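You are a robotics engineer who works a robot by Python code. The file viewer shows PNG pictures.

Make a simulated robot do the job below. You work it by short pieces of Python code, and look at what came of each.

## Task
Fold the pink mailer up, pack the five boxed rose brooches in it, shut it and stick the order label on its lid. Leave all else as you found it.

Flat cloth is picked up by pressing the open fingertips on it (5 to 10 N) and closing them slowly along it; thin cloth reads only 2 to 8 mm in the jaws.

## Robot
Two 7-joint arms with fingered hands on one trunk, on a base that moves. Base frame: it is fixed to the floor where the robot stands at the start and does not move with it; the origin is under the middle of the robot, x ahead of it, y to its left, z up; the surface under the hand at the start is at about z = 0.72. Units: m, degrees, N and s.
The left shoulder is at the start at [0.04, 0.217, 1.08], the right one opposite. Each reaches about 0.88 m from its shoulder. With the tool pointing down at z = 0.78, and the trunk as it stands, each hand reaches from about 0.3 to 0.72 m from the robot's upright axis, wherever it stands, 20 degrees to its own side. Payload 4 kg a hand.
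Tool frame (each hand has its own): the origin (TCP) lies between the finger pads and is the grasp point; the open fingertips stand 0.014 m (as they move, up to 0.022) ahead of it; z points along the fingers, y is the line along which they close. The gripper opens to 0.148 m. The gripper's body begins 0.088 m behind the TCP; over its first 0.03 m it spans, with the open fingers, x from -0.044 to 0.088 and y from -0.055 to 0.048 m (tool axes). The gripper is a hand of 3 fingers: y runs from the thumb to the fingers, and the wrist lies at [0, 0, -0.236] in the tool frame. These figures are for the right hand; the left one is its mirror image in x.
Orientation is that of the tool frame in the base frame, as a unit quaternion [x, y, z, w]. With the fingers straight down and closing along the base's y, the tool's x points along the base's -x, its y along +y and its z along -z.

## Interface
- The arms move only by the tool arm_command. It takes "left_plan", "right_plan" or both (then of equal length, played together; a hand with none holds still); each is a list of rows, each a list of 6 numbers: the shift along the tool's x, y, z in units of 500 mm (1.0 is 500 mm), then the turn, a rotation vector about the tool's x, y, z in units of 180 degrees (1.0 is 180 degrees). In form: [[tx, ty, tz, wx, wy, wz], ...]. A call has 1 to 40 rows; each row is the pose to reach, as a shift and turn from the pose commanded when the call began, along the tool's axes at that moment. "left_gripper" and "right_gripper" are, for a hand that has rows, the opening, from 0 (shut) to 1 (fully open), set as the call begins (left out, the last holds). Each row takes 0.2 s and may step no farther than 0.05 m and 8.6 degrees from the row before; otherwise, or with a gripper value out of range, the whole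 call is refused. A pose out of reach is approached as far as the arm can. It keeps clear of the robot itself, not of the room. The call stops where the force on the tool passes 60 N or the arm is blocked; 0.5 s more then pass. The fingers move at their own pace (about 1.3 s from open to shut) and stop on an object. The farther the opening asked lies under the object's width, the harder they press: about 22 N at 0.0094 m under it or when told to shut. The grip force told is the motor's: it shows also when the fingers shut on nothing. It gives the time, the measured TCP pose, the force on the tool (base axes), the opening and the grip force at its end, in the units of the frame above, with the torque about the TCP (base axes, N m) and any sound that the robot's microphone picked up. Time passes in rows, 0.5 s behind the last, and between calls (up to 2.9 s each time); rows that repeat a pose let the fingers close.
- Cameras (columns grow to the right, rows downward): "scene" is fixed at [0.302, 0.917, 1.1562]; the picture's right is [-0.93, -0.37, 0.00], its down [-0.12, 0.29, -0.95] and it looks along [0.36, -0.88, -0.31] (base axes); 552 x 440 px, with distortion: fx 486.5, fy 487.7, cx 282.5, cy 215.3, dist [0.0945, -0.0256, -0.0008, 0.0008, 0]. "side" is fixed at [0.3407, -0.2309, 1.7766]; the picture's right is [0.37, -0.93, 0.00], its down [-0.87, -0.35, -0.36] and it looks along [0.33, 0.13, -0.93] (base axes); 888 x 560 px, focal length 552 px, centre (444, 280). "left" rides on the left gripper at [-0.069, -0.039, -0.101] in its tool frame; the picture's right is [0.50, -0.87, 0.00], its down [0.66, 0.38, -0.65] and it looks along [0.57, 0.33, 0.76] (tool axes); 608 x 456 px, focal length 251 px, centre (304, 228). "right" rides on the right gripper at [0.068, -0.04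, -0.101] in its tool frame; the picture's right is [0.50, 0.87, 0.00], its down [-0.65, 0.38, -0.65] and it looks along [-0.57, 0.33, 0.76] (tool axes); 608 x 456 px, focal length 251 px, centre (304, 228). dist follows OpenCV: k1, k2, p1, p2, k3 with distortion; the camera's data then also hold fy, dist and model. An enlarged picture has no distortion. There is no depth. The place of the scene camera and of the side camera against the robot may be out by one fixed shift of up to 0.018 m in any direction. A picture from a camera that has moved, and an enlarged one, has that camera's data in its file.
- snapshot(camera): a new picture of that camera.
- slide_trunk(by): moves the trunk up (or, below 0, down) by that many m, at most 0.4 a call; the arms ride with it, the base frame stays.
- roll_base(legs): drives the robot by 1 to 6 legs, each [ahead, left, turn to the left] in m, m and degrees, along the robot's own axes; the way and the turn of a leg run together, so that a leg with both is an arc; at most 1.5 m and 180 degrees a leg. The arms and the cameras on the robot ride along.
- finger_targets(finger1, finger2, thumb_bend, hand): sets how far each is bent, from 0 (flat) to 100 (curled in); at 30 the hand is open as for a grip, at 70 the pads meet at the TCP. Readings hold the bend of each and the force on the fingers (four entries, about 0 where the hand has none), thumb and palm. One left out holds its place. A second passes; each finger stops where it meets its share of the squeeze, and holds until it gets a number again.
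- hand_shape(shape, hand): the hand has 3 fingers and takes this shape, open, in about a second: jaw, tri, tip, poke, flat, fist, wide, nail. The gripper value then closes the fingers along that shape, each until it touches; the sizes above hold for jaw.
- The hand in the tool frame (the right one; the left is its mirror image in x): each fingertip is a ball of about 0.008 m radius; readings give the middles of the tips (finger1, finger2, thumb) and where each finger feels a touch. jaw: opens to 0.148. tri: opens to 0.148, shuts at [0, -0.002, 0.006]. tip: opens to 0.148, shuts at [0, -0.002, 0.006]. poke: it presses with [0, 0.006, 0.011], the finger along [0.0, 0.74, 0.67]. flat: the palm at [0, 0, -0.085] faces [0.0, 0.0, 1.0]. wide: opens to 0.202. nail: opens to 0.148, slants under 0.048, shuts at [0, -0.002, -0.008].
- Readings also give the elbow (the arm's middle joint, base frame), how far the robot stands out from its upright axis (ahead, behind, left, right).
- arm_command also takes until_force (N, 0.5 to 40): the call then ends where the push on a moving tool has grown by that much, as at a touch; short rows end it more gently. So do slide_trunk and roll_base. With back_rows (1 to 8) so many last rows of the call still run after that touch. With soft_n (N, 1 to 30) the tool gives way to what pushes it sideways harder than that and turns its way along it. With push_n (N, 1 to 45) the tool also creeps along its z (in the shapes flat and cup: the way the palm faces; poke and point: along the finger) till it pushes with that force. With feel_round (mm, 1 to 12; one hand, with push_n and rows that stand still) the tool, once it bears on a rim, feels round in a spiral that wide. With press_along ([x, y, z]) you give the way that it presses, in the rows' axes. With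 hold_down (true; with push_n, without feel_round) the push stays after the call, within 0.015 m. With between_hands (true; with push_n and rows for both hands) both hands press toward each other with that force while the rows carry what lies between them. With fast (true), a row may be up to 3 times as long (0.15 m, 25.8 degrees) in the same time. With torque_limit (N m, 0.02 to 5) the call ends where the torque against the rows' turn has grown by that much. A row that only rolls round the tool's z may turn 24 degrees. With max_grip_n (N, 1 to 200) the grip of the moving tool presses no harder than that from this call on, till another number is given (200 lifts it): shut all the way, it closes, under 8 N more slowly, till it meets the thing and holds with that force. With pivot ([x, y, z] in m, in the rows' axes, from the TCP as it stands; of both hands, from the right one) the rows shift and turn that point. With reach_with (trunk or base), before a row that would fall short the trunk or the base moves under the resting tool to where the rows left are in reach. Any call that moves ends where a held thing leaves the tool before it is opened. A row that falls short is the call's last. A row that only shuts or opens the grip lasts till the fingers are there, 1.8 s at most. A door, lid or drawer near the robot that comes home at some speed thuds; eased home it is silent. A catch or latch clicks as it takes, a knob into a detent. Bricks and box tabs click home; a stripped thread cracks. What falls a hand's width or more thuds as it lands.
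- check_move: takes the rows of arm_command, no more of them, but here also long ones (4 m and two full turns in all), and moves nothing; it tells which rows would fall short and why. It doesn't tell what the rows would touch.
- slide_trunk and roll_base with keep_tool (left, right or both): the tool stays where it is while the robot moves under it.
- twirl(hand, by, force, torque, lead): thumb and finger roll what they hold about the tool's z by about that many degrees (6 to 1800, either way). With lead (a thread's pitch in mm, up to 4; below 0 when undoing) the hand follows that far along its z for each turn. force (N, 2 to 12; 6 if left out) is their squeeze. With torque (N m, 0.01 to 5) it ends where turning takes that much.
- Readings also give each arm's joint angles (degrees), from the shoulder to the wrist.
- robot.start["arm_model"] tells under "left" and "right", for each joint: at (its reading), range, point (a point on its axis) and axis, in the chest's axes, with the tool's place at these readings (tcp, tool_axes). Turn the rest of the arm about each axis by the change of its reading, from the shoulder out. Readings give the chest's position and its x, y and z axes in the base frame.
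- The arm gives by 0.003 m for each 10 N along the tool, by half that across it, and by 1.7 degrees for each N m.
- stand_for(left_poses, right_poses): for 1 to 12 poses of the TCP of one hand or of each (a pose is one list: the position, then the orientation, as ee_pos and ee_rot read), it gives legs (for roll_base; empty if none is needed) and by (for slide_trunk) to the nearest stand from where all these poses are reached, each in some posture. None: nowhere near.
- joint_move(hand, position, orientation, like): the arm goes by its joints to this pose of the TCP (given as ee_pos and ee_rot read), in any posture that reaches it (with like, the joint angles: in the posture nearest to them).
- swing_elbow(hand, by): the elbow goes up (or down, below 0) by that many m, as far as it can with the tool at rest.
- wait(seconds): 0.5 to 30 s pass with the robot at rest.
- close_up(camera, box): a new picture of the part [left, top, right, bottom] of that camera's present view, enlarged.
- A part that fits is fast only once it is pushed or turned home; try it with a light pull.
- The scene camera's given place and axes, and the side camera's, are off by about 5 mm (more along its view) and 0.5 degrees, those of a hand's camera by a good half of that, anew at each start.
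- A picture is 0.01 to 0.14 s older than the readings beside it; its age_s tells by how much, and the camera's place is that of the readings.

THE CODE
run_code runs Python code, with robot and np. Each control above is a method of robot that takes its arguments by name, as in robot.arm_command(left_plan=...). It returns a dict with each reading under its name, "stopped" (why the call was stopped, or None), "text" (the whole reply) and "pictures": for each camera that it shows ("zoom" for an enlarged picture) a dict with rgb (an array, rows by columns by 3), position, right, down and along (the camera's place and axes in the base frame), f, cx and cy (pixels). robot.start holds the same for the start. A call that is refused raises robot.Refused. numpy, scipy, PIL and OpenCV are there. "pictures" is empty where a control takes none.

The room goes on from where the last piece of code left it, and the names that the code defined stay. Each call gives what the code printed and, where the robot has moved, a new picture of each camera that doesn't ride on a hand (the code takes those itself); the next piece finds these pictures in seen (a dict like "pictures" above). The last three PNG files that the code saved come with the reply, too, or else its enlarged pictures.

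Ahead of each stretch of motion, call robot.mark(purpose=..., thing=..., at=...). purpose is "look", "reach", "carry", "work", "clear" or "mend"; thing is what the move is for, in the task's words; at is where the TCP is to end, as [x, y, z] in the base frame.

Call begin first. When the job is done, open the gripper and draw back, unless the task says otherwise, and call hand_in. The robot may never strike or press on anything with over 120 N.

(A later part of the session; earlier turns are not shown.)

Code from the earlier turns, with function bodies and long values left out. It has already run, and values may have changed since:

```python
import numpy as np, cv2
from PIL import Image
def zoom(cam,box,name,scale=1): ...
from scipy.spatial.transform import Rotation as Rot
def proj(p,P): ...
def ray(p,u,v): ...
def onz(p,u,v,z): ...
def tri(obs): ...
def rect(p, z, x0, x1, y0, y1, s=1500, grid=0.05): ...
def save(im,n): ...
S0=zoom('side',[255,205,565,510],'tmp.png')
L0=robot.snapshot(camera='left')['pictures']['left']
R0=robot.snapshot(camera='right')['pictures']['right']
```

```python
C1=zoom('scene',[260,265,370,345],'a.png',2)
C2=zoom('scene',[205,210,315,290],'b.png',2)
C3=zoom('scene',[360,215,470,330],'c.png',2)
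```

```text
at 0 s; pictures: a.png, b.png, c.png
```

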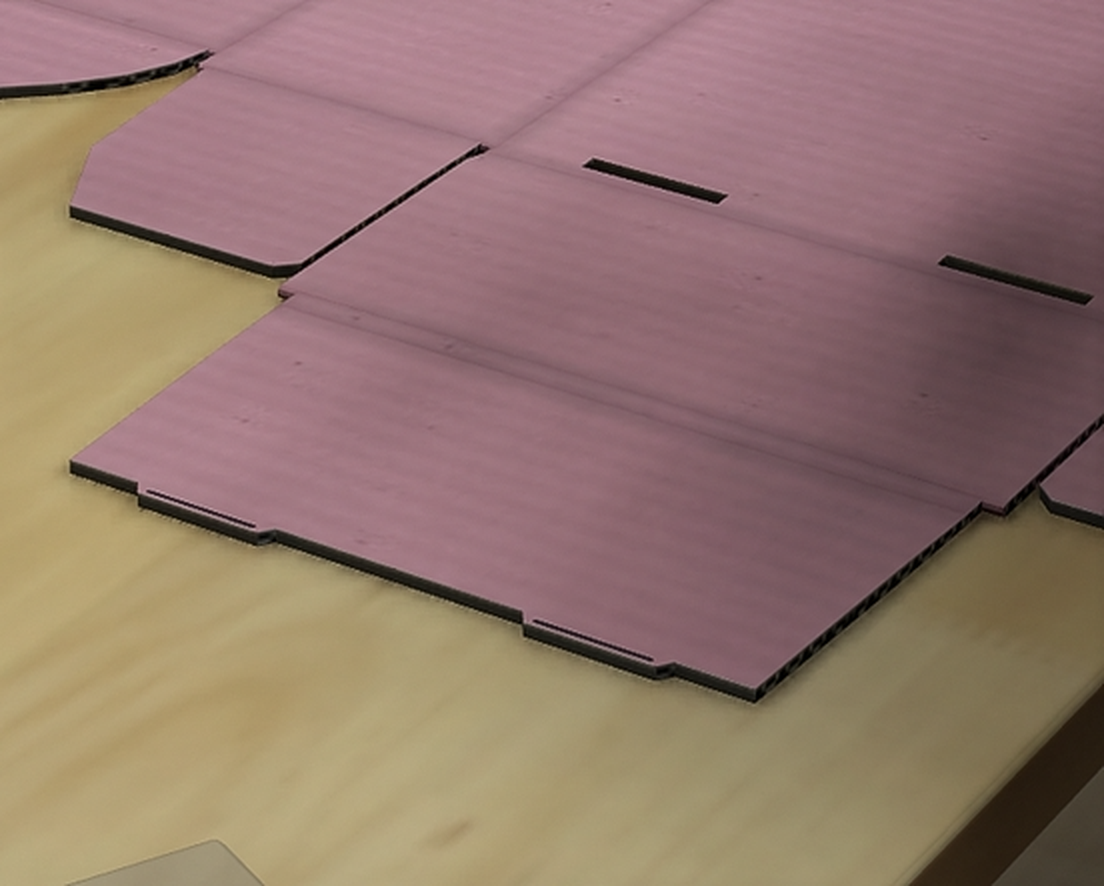

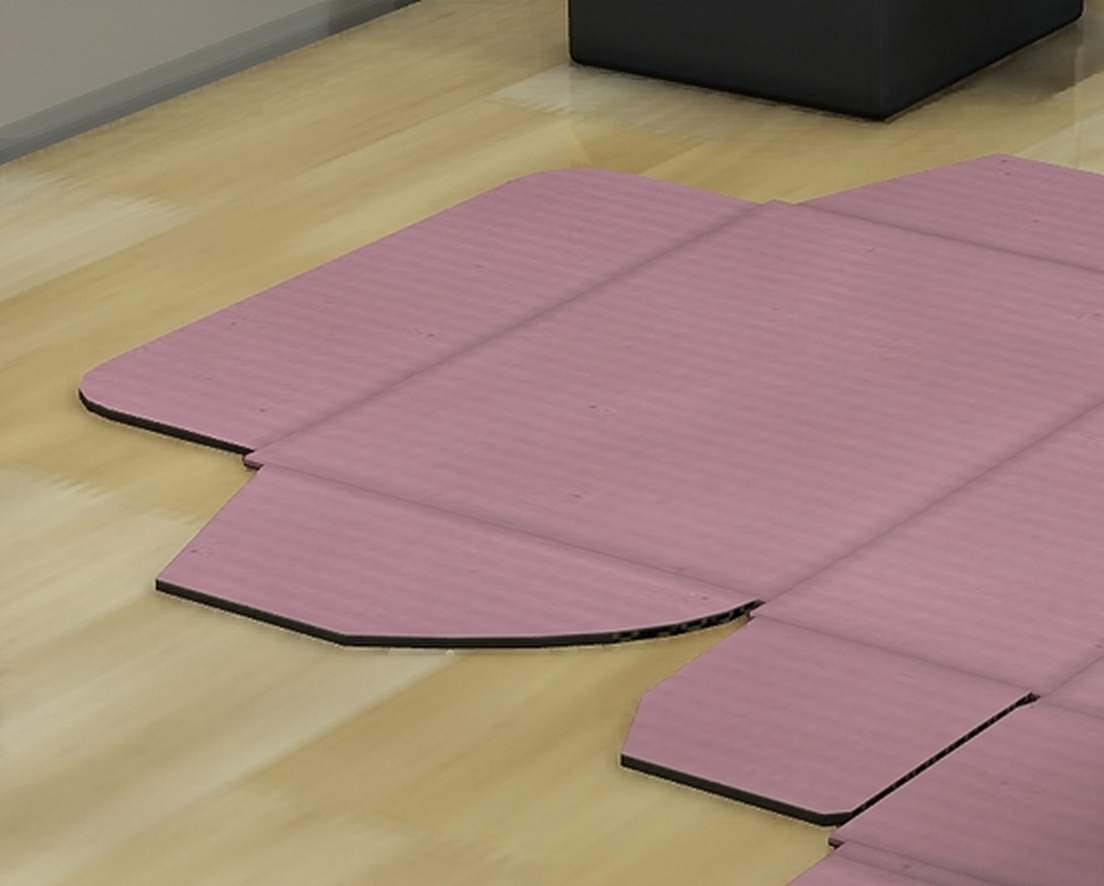

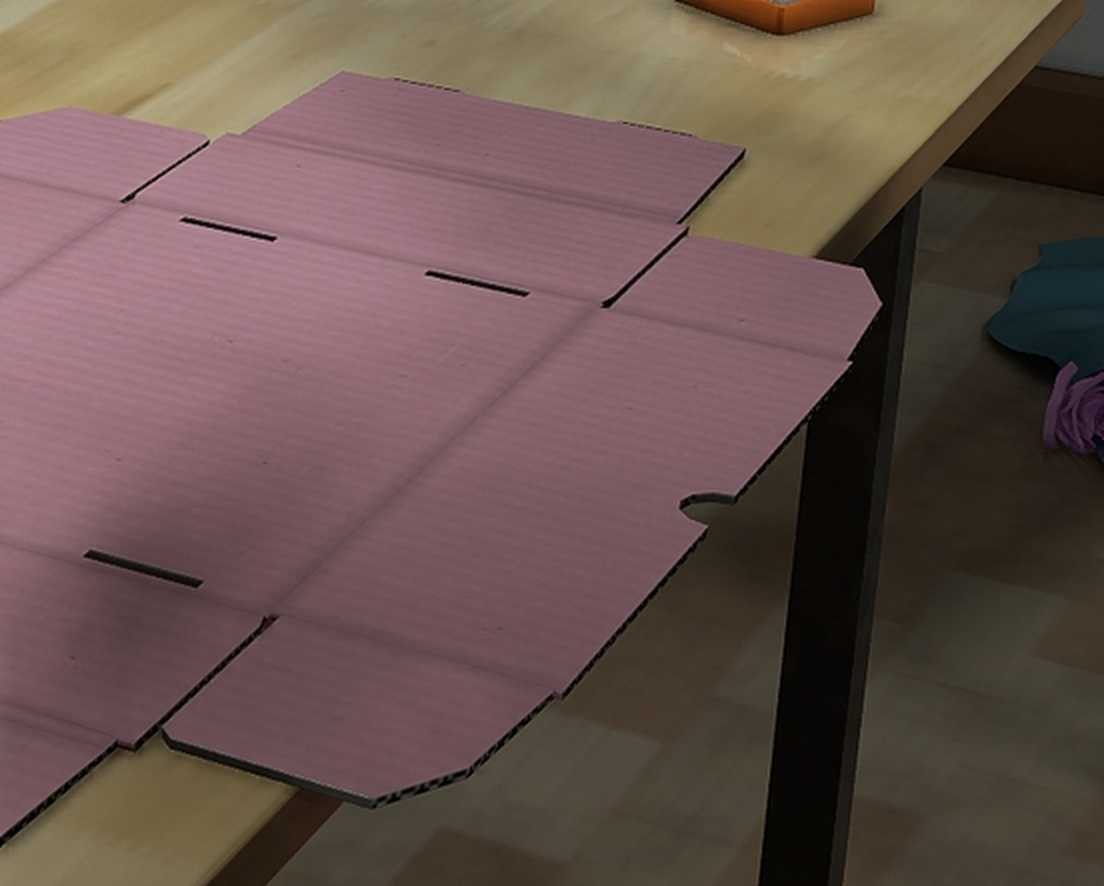

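```python
C4=zoom('scene',[250,165,350,225],'a.png',2)
S4=zoom('side',[555,240,740,395],'b.png',1.4)
C5=zoom('scene',[230,330,325,400],'c.png',2)
```

```text
at 0 s; pictures: a.png, b.png, c.png
```

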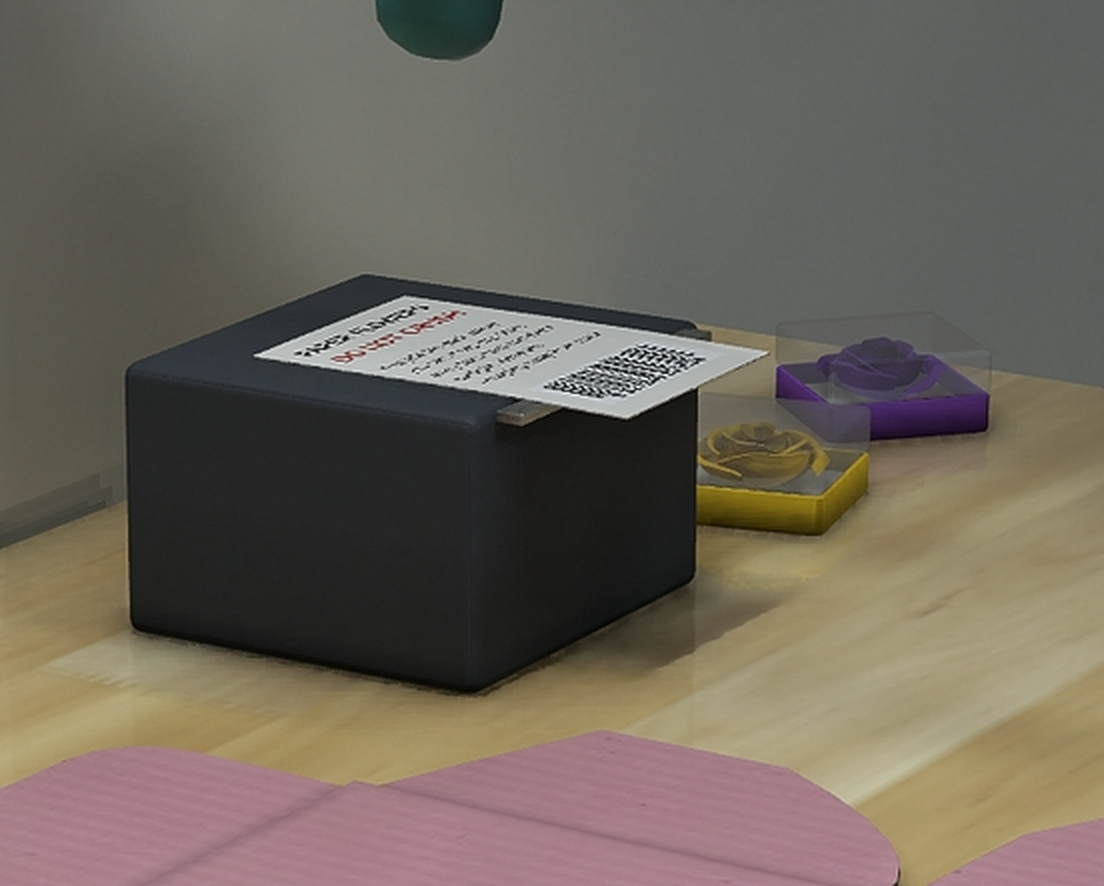

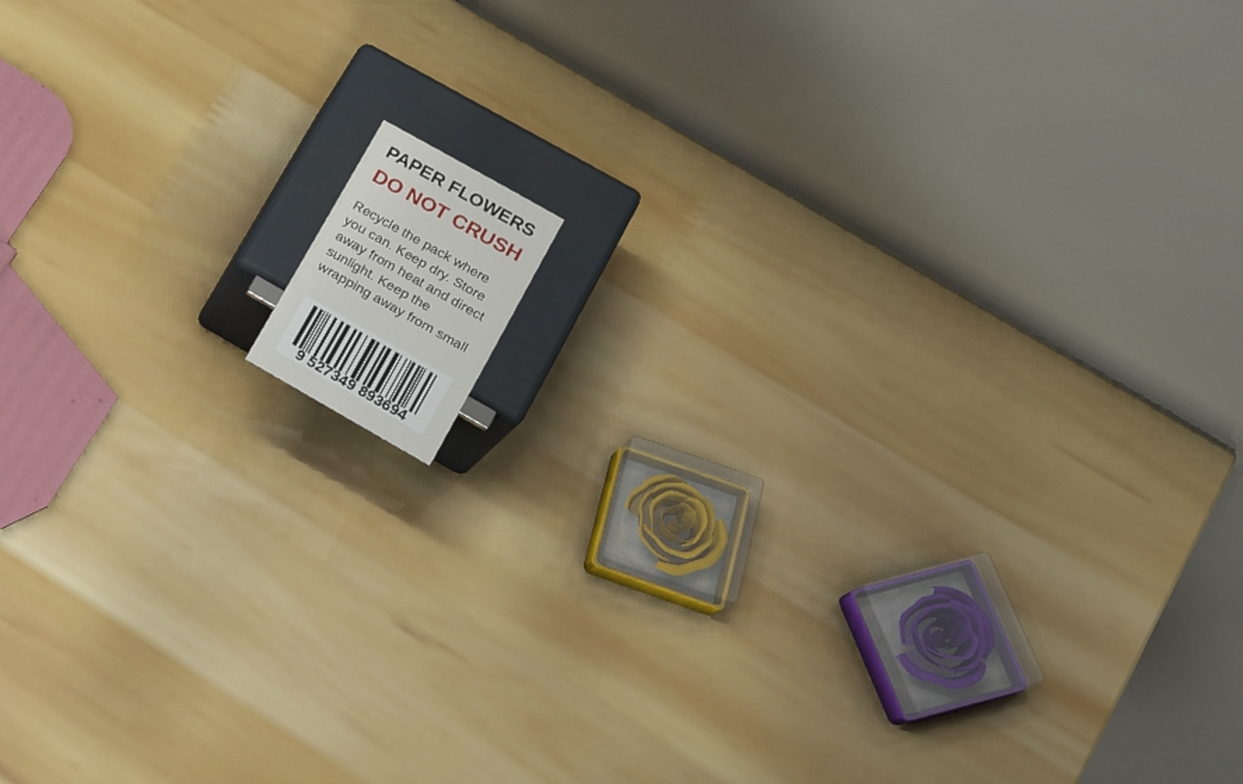

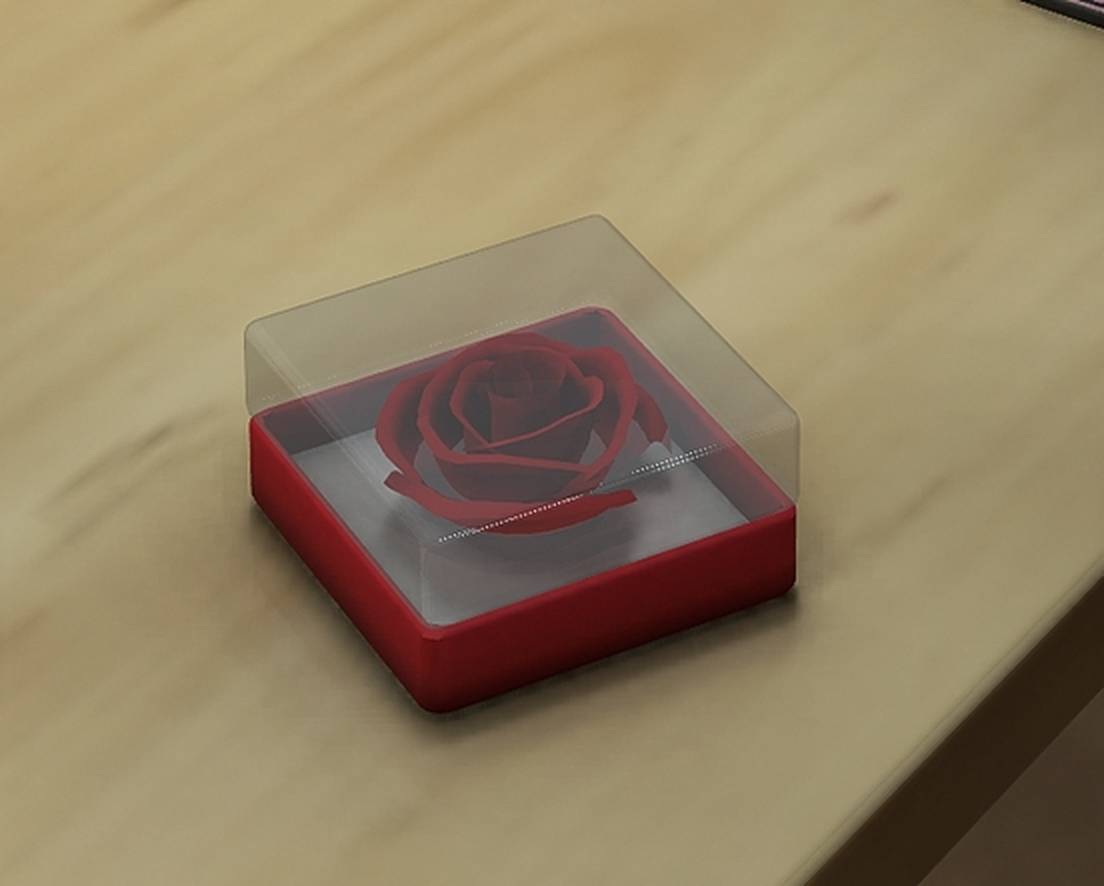

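```python
class Fr:
    def __init__(s,x,y,deg,z=0.72):
        s.o=np.array([x,y,z]); s.a=deg; s.R=Rot.from_euler('z',deg,degrees=True).as_matrix()
    def w(s,p): return np.asarray(p,float)@s.R.T+s.o
    def l(s,p): return (np.asarray(p,float)-s.o)@s.R
    def d(s,v): return np.asarray(v,float)@s.R.T
def rectF(p,F,h,u0,u1,v0,v1,s=3000,grid=0.02,lab=True):
    H=int((u1-u0)*s); W=int((v1-v0)*s)
    jj,ii=np.meshgrid(np.arange(W),np.arange(H))
    P=F.w(np.stack([u1-ii/s,v1-jj/s,np.full(ii.shape,h)],-1))
    uv=proj(p,P).astype(np.float32)
    im=cv2.remap(p['rgb'],uv[...,0]-0.5,uv[...,1]-0.5,cv2.INTER_CUBIC)
    if grid:
        for x in np.arange(np.ceil(u0/grid)*grid,u1,grid):
            i=int(round((u1-x)*s)); cv2.putText(im,'%d'%round(x*1000),(2,i+4),0,0.4,(0,0,255),1)
            for y in np.arange(np.ceil(v0/grid)*grid,v1,grid):
                j=int(round((v1-y)*s)); cv2.drawMarker(im,(j,i),(0,0,255),cv2.MARKER_CROSS,5,1)
        for y in np.arange(np.ceil(v0/grid)*grid,v1,grid):
            j=int(round((v1-y)*s)); cv2.putText(im,'%d'%round(y*1000),(j-12,12),0,0.4,(0,0,255),1)
    return im
def zbox(cam,P,pad=5,pic=None):
    p=pic or robot.snapshot(camera=cam)['pictures'][cam]
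    uv=proj(p,np.array(P)); H,W=p['rgb'].shape[:2]
    b=[max(0,uv[:,0].min()-pad),max(0,uv[:,1].min()-pad),min(W,uv[:,0].max()+pad),min(H,uv[:,1].max()+pad)]
    return robot.close_up(camera=cam,box=[int(x) for x in b])['pictures']['zoom']
def zrect(cam,F,h,u0,u1,v0,v1,s=3000,grid=0.02,fix=None):
    z=zbox(cam,F.w([[u,v,h] for u in (u0,u1) for v in (v0,v1)]))
    if fix: z=fix(z)
    return rectF(z,F,h,u0,u1,v0,v1,s,grid),z
Fs=Fr(0.4915,-0.0745,-12.8)
im,Sa=zrect('side',Fs,0.003,-0.16,0.16,-0.29,0.0,3500); save(im,'a.png')
im,Sb=zrect('side',Fs,0.003,-0.16,0.16,0.0,0.29,3500); save(im,'b.png')
im,Sc=zrect('side',Fs,0.003,0.10,0.39,-0.2,0.2,3000); save(im,'c.png')
```

```text
at 0 s; pictures: a.png, b.png, c.png
```

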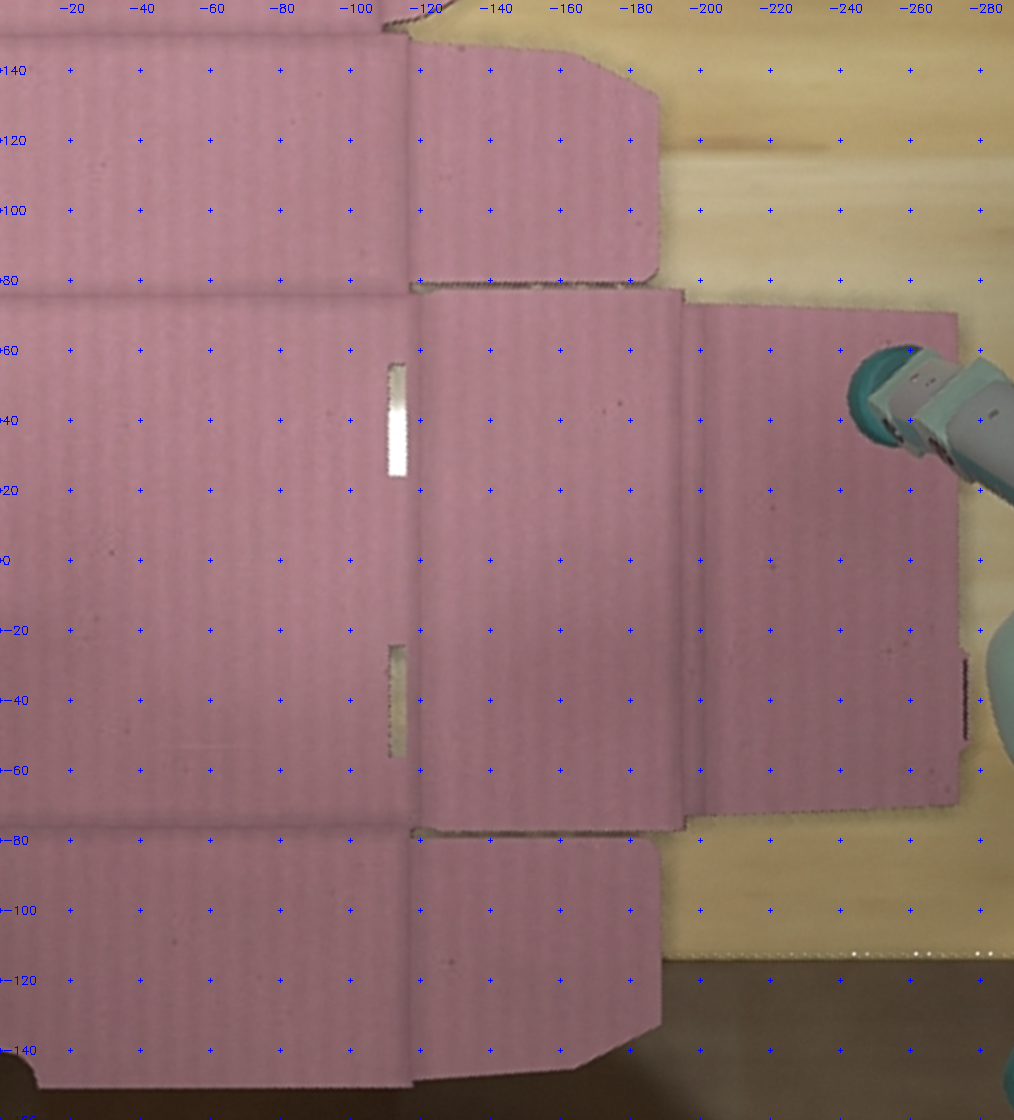

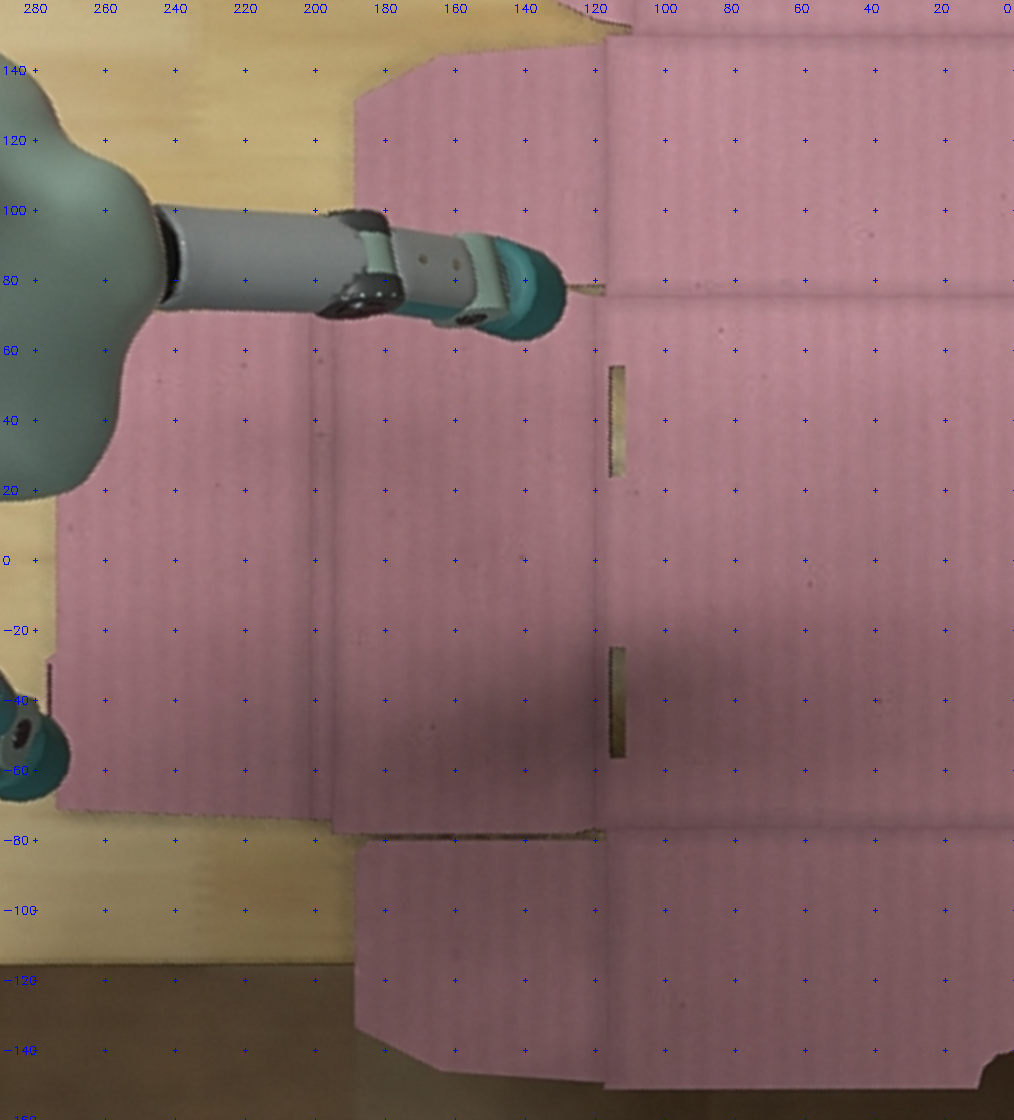

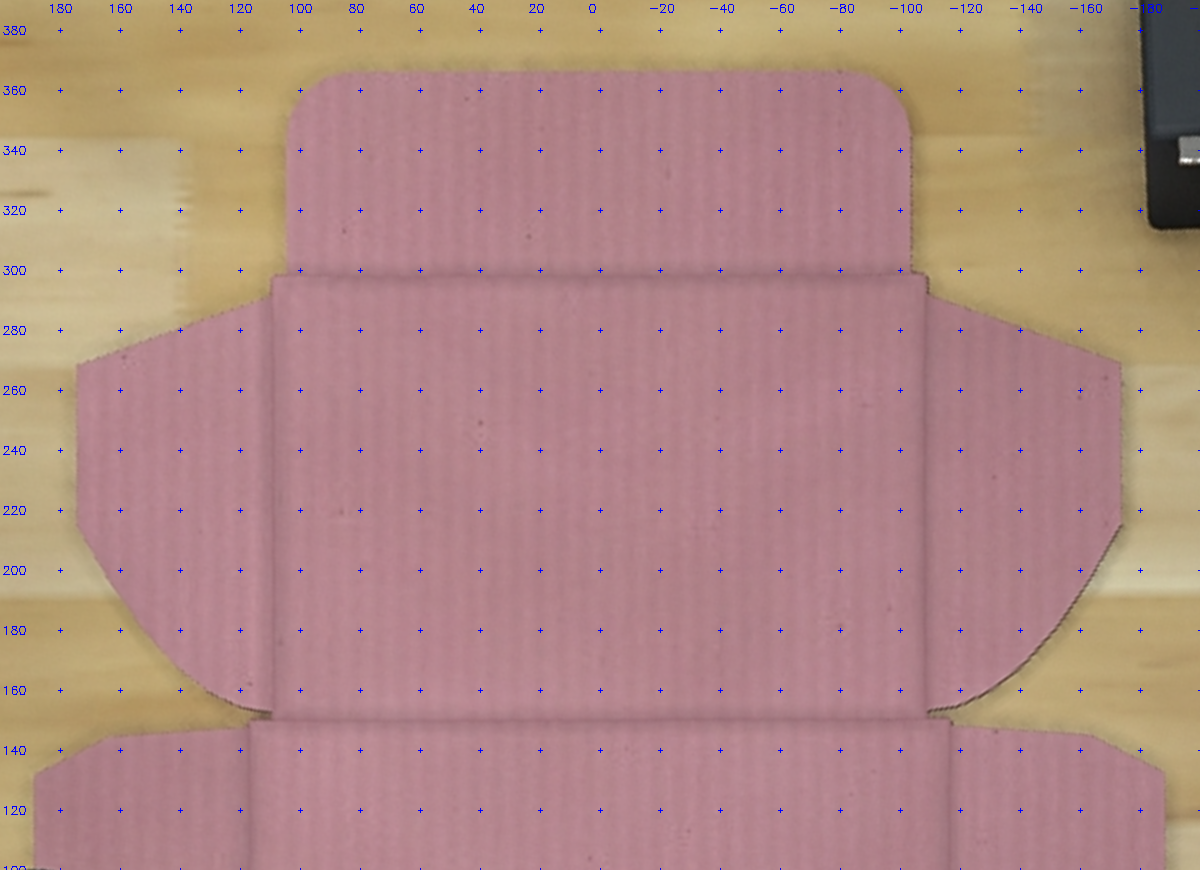

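```python
H1=zoom('scene',[275,60,390,175],'a.png',2)
H2=zoom('scene',[345,115,395,172],'b.png',2)
H3=zoom('scene',[272,110,322,168],'c.png',2)
```

```text
at 0 s; pictures: a.png, b.png, c.png
```

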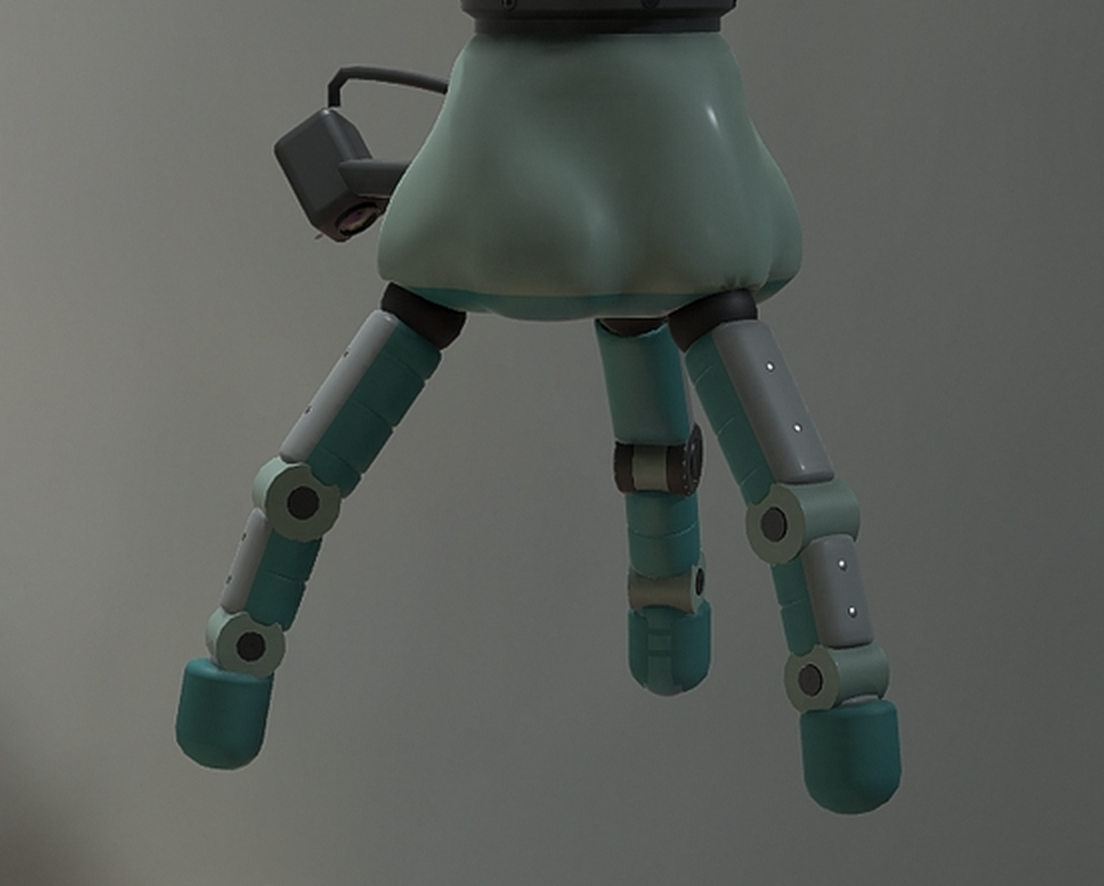

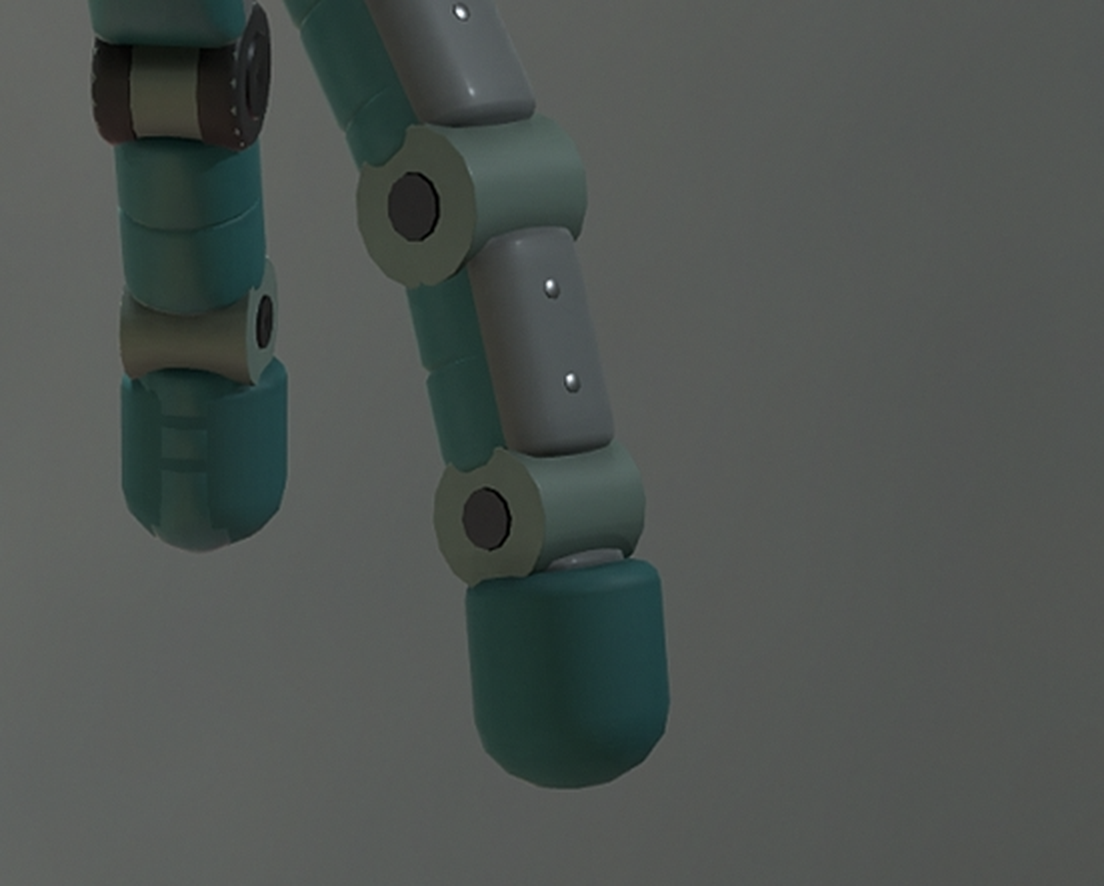

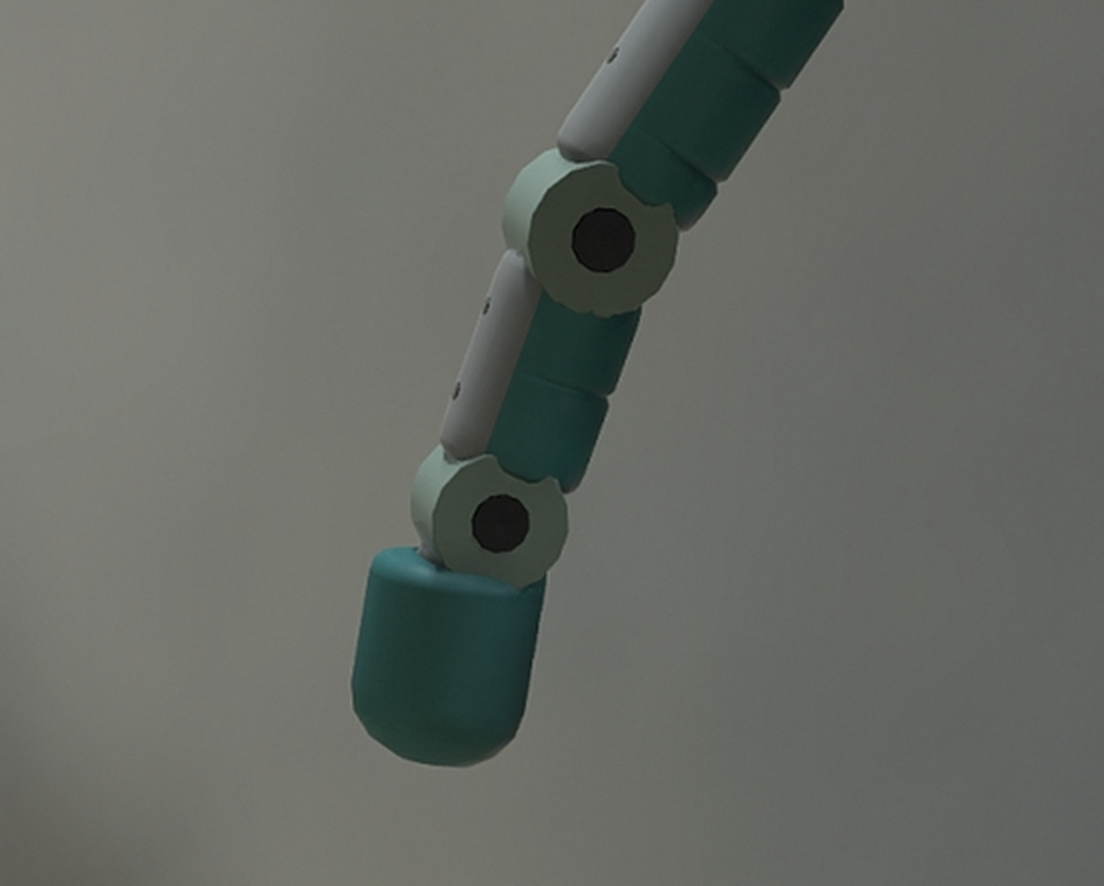

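```python
TH=0.003
def mirror(P): return [(u,-v) for u,v in P]
mm=lambda P:np.array(P,float)/1000
earB=[(79.3,117),(79.3,184),(83,188.3),(132.7,188.3),(145.3,164),(148.5,117)]
PAN={ # name:(parent, hinge point (u,v), hinge axis (folding up is +), outline)
 'base':(None,None,None,[(76.3,120),(-76.3,120),(-76.3,-120),(76.3,-120)]),
 'F':('base',(-76.3,0),(0,1,0),[(-76.3,117),(-150.6,117),(-150.6,10.5),(-143,7.5),(-140.3,0),(-143,-7.5),(-150.6,-10.5),(-150.6,-117),(-76.3,-117)]),
 'B':('base',(76.3,0),(0,-1,0),[(76.3,117),(150,117),(150,-117),(76.3,-117)]),
 'lid':('B',(150,0),(0,-1,0),[(150,108.7),(298.5,108.7),(298.5,-108.7),(150,-108.7)]),
 'tuck':('lid',(298.5,0),(0,-1,0),[(298.5,104),(345,104),(355,102),(363,95),(366.5,84),(366.5,-84),(363,-95),(355,-102),(345,-104),(298.5,-104)]),
}
for s,sg in (('L',1),('R',-1)):
    m=(lambda P:P) if sg>0 else mirror
    ax=(sg,0,0)
    PAN['eB'+s]=('B',(0,117*sg),ax,m(earB))
    PAN['eF'+s]=('F',(0,117*sg),ax,m([(-u,v) for u,v in earB]))
    PAN['o'+s]=('base',(0,120*sg),ax,m([(77.6,120),(77.6,195),(-77.6,195),(-77.6,120)]))
    PAN['s'+s]=('o'+s,(0,195*sg),ax,m([(73.6,195),(73.4,201.5),(-73.4,201.5),(-73.6,195)]))
    PAN['i'+s]=('s'+s,(0,201.5*sg),ax,m([(73.4,201.5),(70.5,273.8),(55,273.8),(53,276.6),(27,276.6),(25,273.8),(-25,273.8),(-27,276.6),(-53,276.6),(-55,273.8),(-70.5,273.8),(-73.4,201.5)]))
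    PAN['f'+s]=('lid',(0,108.7*sg),ax,m([(153,108.7),(154.5,119),(159,129),(168,141),(182,152.5),(198,163.5),(215,174),(268.7,174),(292,108.7)]))
def panelT(ang):
    T={}
    for n,(par,hp,ax,_) in PAN.items():
        if par is None: T[n]=(np.eye(3),np.zeros(3)); continue
        Rp,tp=T[par]; h=np.array([hp[0]/1000,hp[1]/1000,TH/2]); R=Rot.from_rotvec(np.radians(ang.get(n,0))*np.array(ax,float)).as_matrix()
        T[n]=(Rp@R,Rp@(h-R@h)+tp)
    return T
def ppt(ang,n,u,v,h=TH/2):   # blank coords (m) -> box frame
    R,t=panelT(ang)[n]; return R@np.array([u,v,h])+t
def outlines(F,ang,h=TH):
    T=panelT(ang); out={}
    for n,(_,_,_,P) in PAN.items():
        Q=np.c_[mm(P),np.full(len(P),h)]; out[n]=F.w(Q@T[n][0].T+T[n][1])
    return out
def overlay(p,F,ang,scale=1,h=TH,only=None,extra=None):
    im=cv2.resize(p['rgb'],None,fx=scale,fy=scale,interpolation=cv2.INTER_CUBIC)
    for n,Q in outlines(F,ang,h).items():
        if only and n not in only: continue
        if ((Q-p['position'])@p['along']).min()<0.01: continue
        uv=(proj(p,Q)*scale-0.5)*16
        cv2.polylines(im,[np.clip(uv,-1e6,1e6).round().astype(np.int32)],True,(0,255,0),1,cv2.LINE_AA,4)
    if extra is not None:
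        for q in extra:
            c=proj(p,q)*scale; cv2.drawMarker(im,(int(c[0]),int(c[1])),(255,255,0),cv2.MARKER_CROSS,12,1)
    return im
def pose(r,h): return np.array(r[h+'_ee_pos']),Rot.from_quat(r[h+'_ee_rot']).as_matrix()
def tips(r,h):
    p,R=pose(r,h); return np.array(r[h+'_fingertips'])@R.T+p
st=robot.start
Fw=Fr(0.5035,-0.0815,-12.8)
Lz=robot.close_up(camera='left',box=[180,0,608,200])['pictures']['zoom']
Rz=robot.close_up(camera='right',box=[235,80,485,315])['pictures']['zoom']
Cz=robot.close_up(camera='scene',box=[205,205,465,340])['pictures']['zoom']
save(overlay(Lz,Fw,{},2),'a.png'); save(overlay(Rz,Fw,{},2),'b.png'); save(overlay(Cz,Fw,{},2),'c.png')
```

```text
at 0 s; pictures: a.png, b.png, c.png
```

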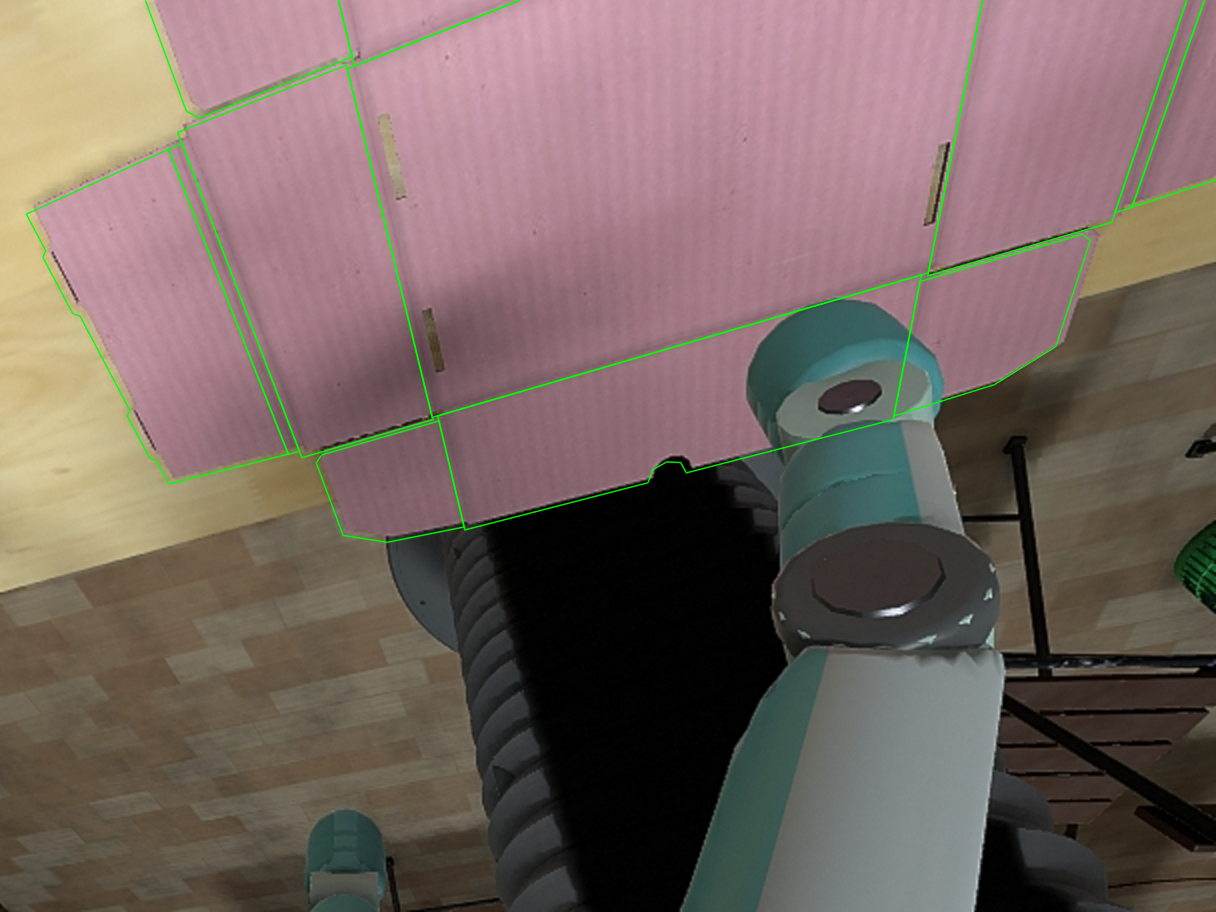

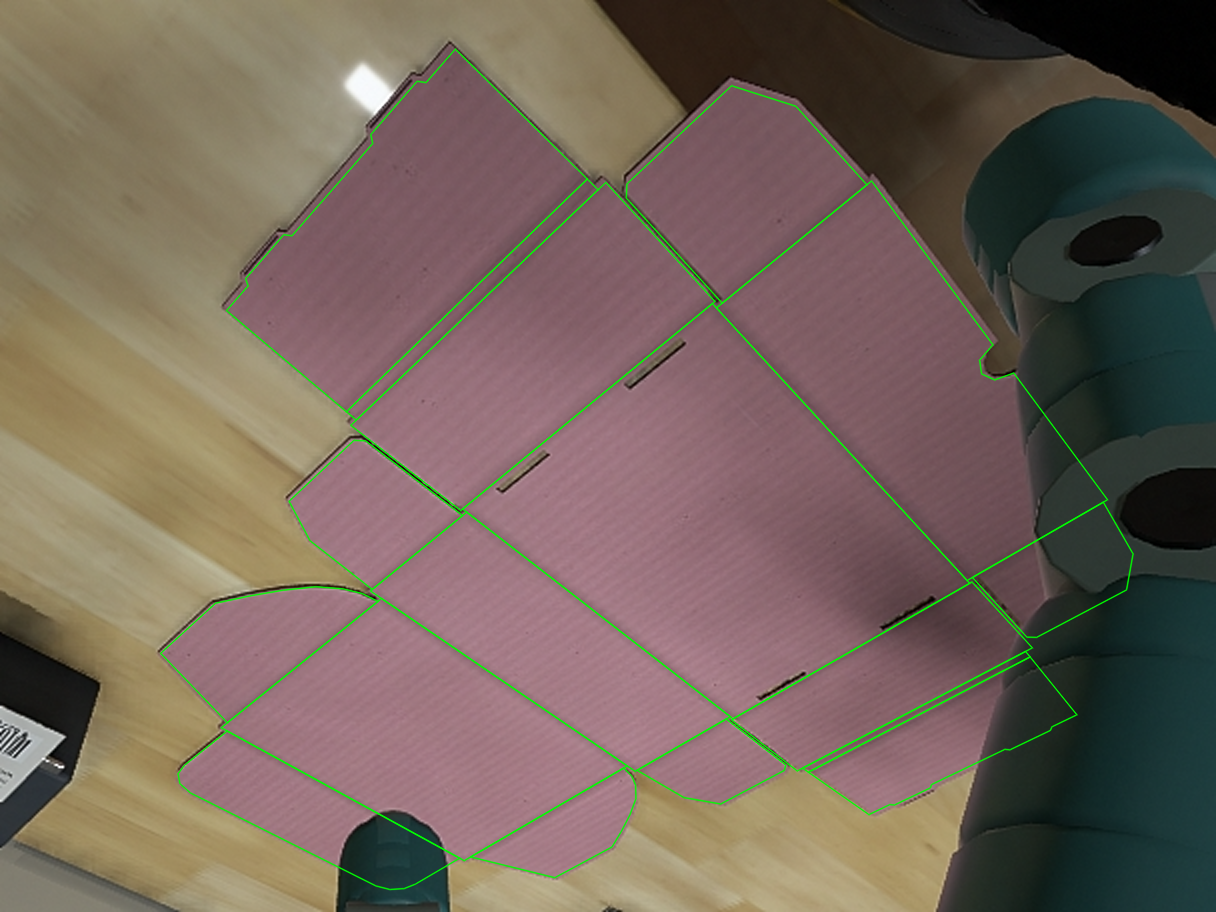

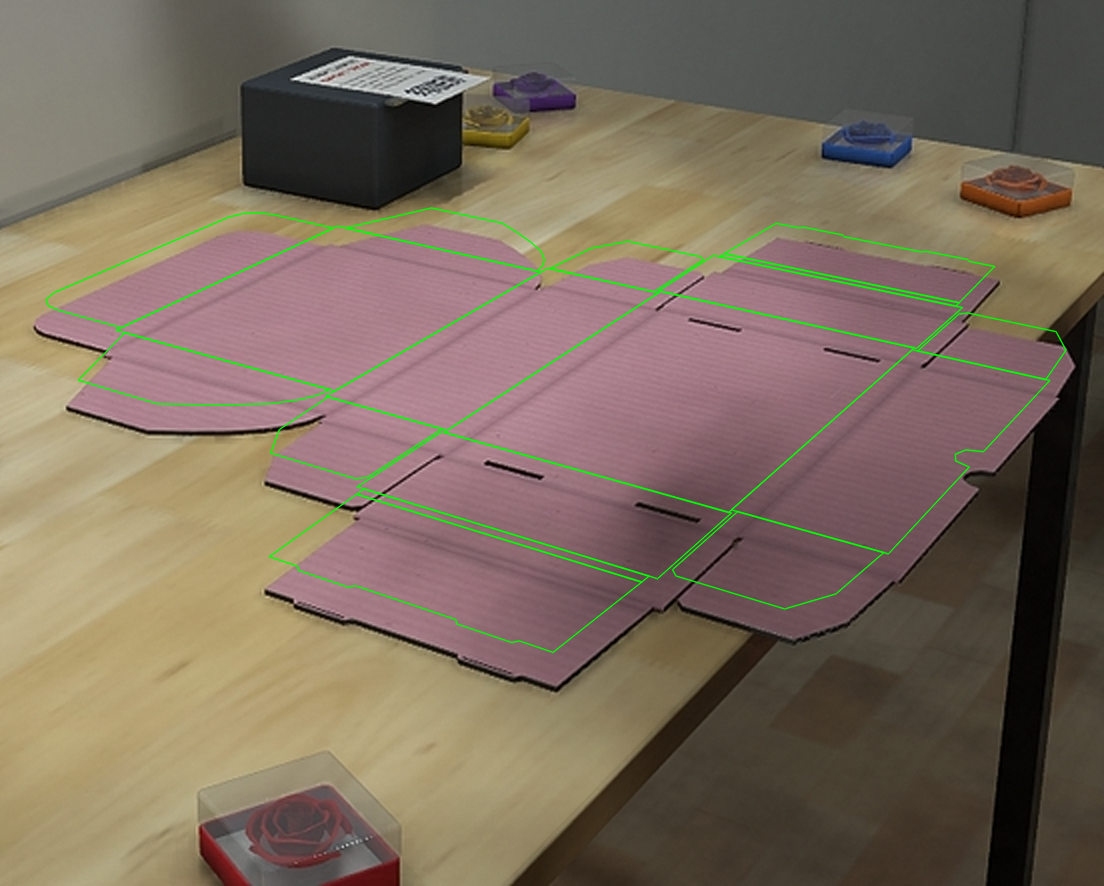

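```python
from scipy.optimize import least_squares
OB=[] # (cam, pic, kind, point, uv, sigma_px)
def addb(cam,pic,L,k=2,sg=0.7):
    for (u,v),(a,b) in L: OB.append((cam,pic,'b',np.array([u,v,0])/1000,np.array([a,b])/k,sg))
addb('left',Lz,[((70.5,273.8),(35,207)),((-70.5,273.8),(175,478)),((40,113.5),(392,156)),((-40,113.5),(433,340)),((-40,-113.5),(937,184)),((-132.7,-188.3),(1063,342)),((-140.3,0),(676,457))])
addb('right',Rz,[((-70.5,-273.8),(449,42)),((70.5,-273.8),(222,306)),((-132.7,-188.3),(731,78)),((-145.3,-164),(798,99)),((-40,-113.5),(655,365)),((40,-113.5),(523,473)),((-40,113.5),(908,613)),((40,113.5),(782,686)),((268.7,-174),(159,651)),((70.5,273.8),(870,815)),((268.7,174),(556,878))])
addb('scene',Cz,[((70.5,273.8),(265,590)),((-70.5,273.8),(556,684)),((40,113.5),(514,470)),((-40,113.5),(668,512)),((40,-113.5),(715,324)),((-40,-113.5),(852,354)),((268.7,174),(67,406)),((-145.3,-164),(1075,365)),((-70.5,-273.8),(999,282)),((70.5,-273.8),(777,238)),((-132.7,188.3),(793,636))])
for q in [(70.5,-273.8),(-70.5,-273.8),(-70.5,273.8),(268.7,174),(268.7,-174),(-132.7,188.3),(-132.7,-188.3),(40,113.5),(-40,-113.5),(366,0)]:
    OB.append(('side',S0,'b',np.array([*q,0])/1000,proj(S0,Fs.w([q[0]/1000,q[1]/1000,0.003])),0.6))
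tl=tips(st,'left'); tr=tips(st,'right')
for cam,pic,P,uv,sg in [('scene',H1,tl[0],(221/2,728/2),1.5),('scene',H1,tl[1],(852/2,771/2),1.5),('scene',H1,tl[2],(669/2,659/2),1.5),('side',S0,tl[1],(177,213),1.3),('side',S0,tl[2],(357,190),1.3),('side',S0,tr[1],(654,428),1.3)]:
    OB.append((cam,pic,'w',P,np.array(uv),sg))
CAMS=['side','scene','left','right']
def applyfix(p,c6):
    B=np.stack([p['right'],p['down'],p['along']],1)
    B2=B@Rot.from_rotvec(c6[3:]).as_matrix()
    q=dict(p); q['position']=p['position']+B@c6[:3]; q['right'],q['down'],q['along']=B2.T; return q
def solve():
    def res(x):
        F=Fr(x[0],x[1],x[2],x[3]); sc=x[4]; sh=x[5:8]; C={c:x[8+6*i:14+6*i] for i,c in enumerate(CAMS)}
        r=[]
        for cam,pic,k,P,uv,sg in OB:
            W=F.w(P*sc+[0,0,TH]) if k=='b' else P
            r+=list((proj(applyfix(pic,C[cam]),W)-uv)/sg)
        for c in CAMS:
            if c in('side','scene'):
                p=st['pictures'][c]; B=np.stack([p['right'],p['down'],p['along']],1)
                r+=list((C[c][:3]-B.T@sh)/np.array([0.004,0.004,0.007]))+list(C[c][3:]/np.radians(0.4))
            else: r+=list(C[c][:3]/0.002)+list(C[c][3:]/np.radians(0.22))
        r+=list(sh/0.01)+[(x[3]-ZT[0])/ZT[1],(sc-1)/0.02]
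        return np.array(r)
    x0=np.r_[0.5035,-0.0815,-12.8,0.72,1,np.zeros(27)]
    s=least_squares(res,x0,x_scale=np.r_[.001,.001,.1,.001,.001,np.ones(27)*.001]); x=s.x
    cov=np.linalg.inv(s.jac.T@s.jac)
    print('pose',x[:5].round(4),'sd',np.sqrt(np.diag(cov))[:5].round(4),'shift',x[5:8].round(4),'rms',np.sqrt((s.fun**2).mean()))
    return x,{c:x[8+6*i:14+6*i] for i,c in enumerate(CAMS)},s
ZT=(0.72,0.004)
x,FIX,s=solve()
for c in CAMS: print(c,(FIX[c][:3]*1000).round(1),np.degrees(FIX[c][3:]).round(2))
print(s.fun[:2*len(OB)].reshape(-1,2).round(1).tolist())
```

```text
pose [  0.503   -0.0853 -12.8627   0.7193   1.002 ] sd [0.0006 0.0009 0.1015 0.0009 0.0022] shift [ 0.0056 -0.0136 -0.0011] rms 0.85330371323042
side [13.7 -0.   0.5] [0.32 0.05 0.07]
scene [ 0.2 -4.1 24.5] [0.34 0.26 0.5 ]
left [ 0.8  2.  -0.9] [-0.   -0.12 -0.04]
right [ 0.9 -2.2  1.8] [-0.05 -0.36 -0.  ]
[[-1.1, -0.6], [-0.6, 0.1], [1.5, 1.5], [1.5, 0.5], [0.3, 0.2], [0.4, -1.0], [-2.3, -0.5], [1.8, -0.2], [-0.0, 0.8], [0.5, 0.2], [-0.6, 0.1], [-0.5, -0.7], [0.0, -1.3], [-1.7, -0.2], [-1.1, -0.9], [-0.5, 1.0], [1.9, 0.7], [-0.1, 0.4], [-0.7, -1.7], [0.7, 0.8], [0.0, -0.3], [-0.9, -0.5], [-0.3, 0.7], [-0.8, 0.4], [0.3, -0.2], [0.1, 0.7], [0.8, -1.2], [0.0, -0.0], [0.9, 1.1], [0.4, -0.4], [0.4, -0.2], [-0.1, -0.1], [0.0, 0.6], [-0.1, -0.1], [-0.3, -0.2], [0.1, -0.1], [-0.0, -0.1], [0.1, -0.3], [-0.2, 0.5], [2.2, 1.3], [-1.7, -1.1], [-0.7, -0.0], [1.6, -0.6], [-2.4, -1.0], [0.1, 2.2]]
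at 0 s; pictures: none, as the robot has not moved
```

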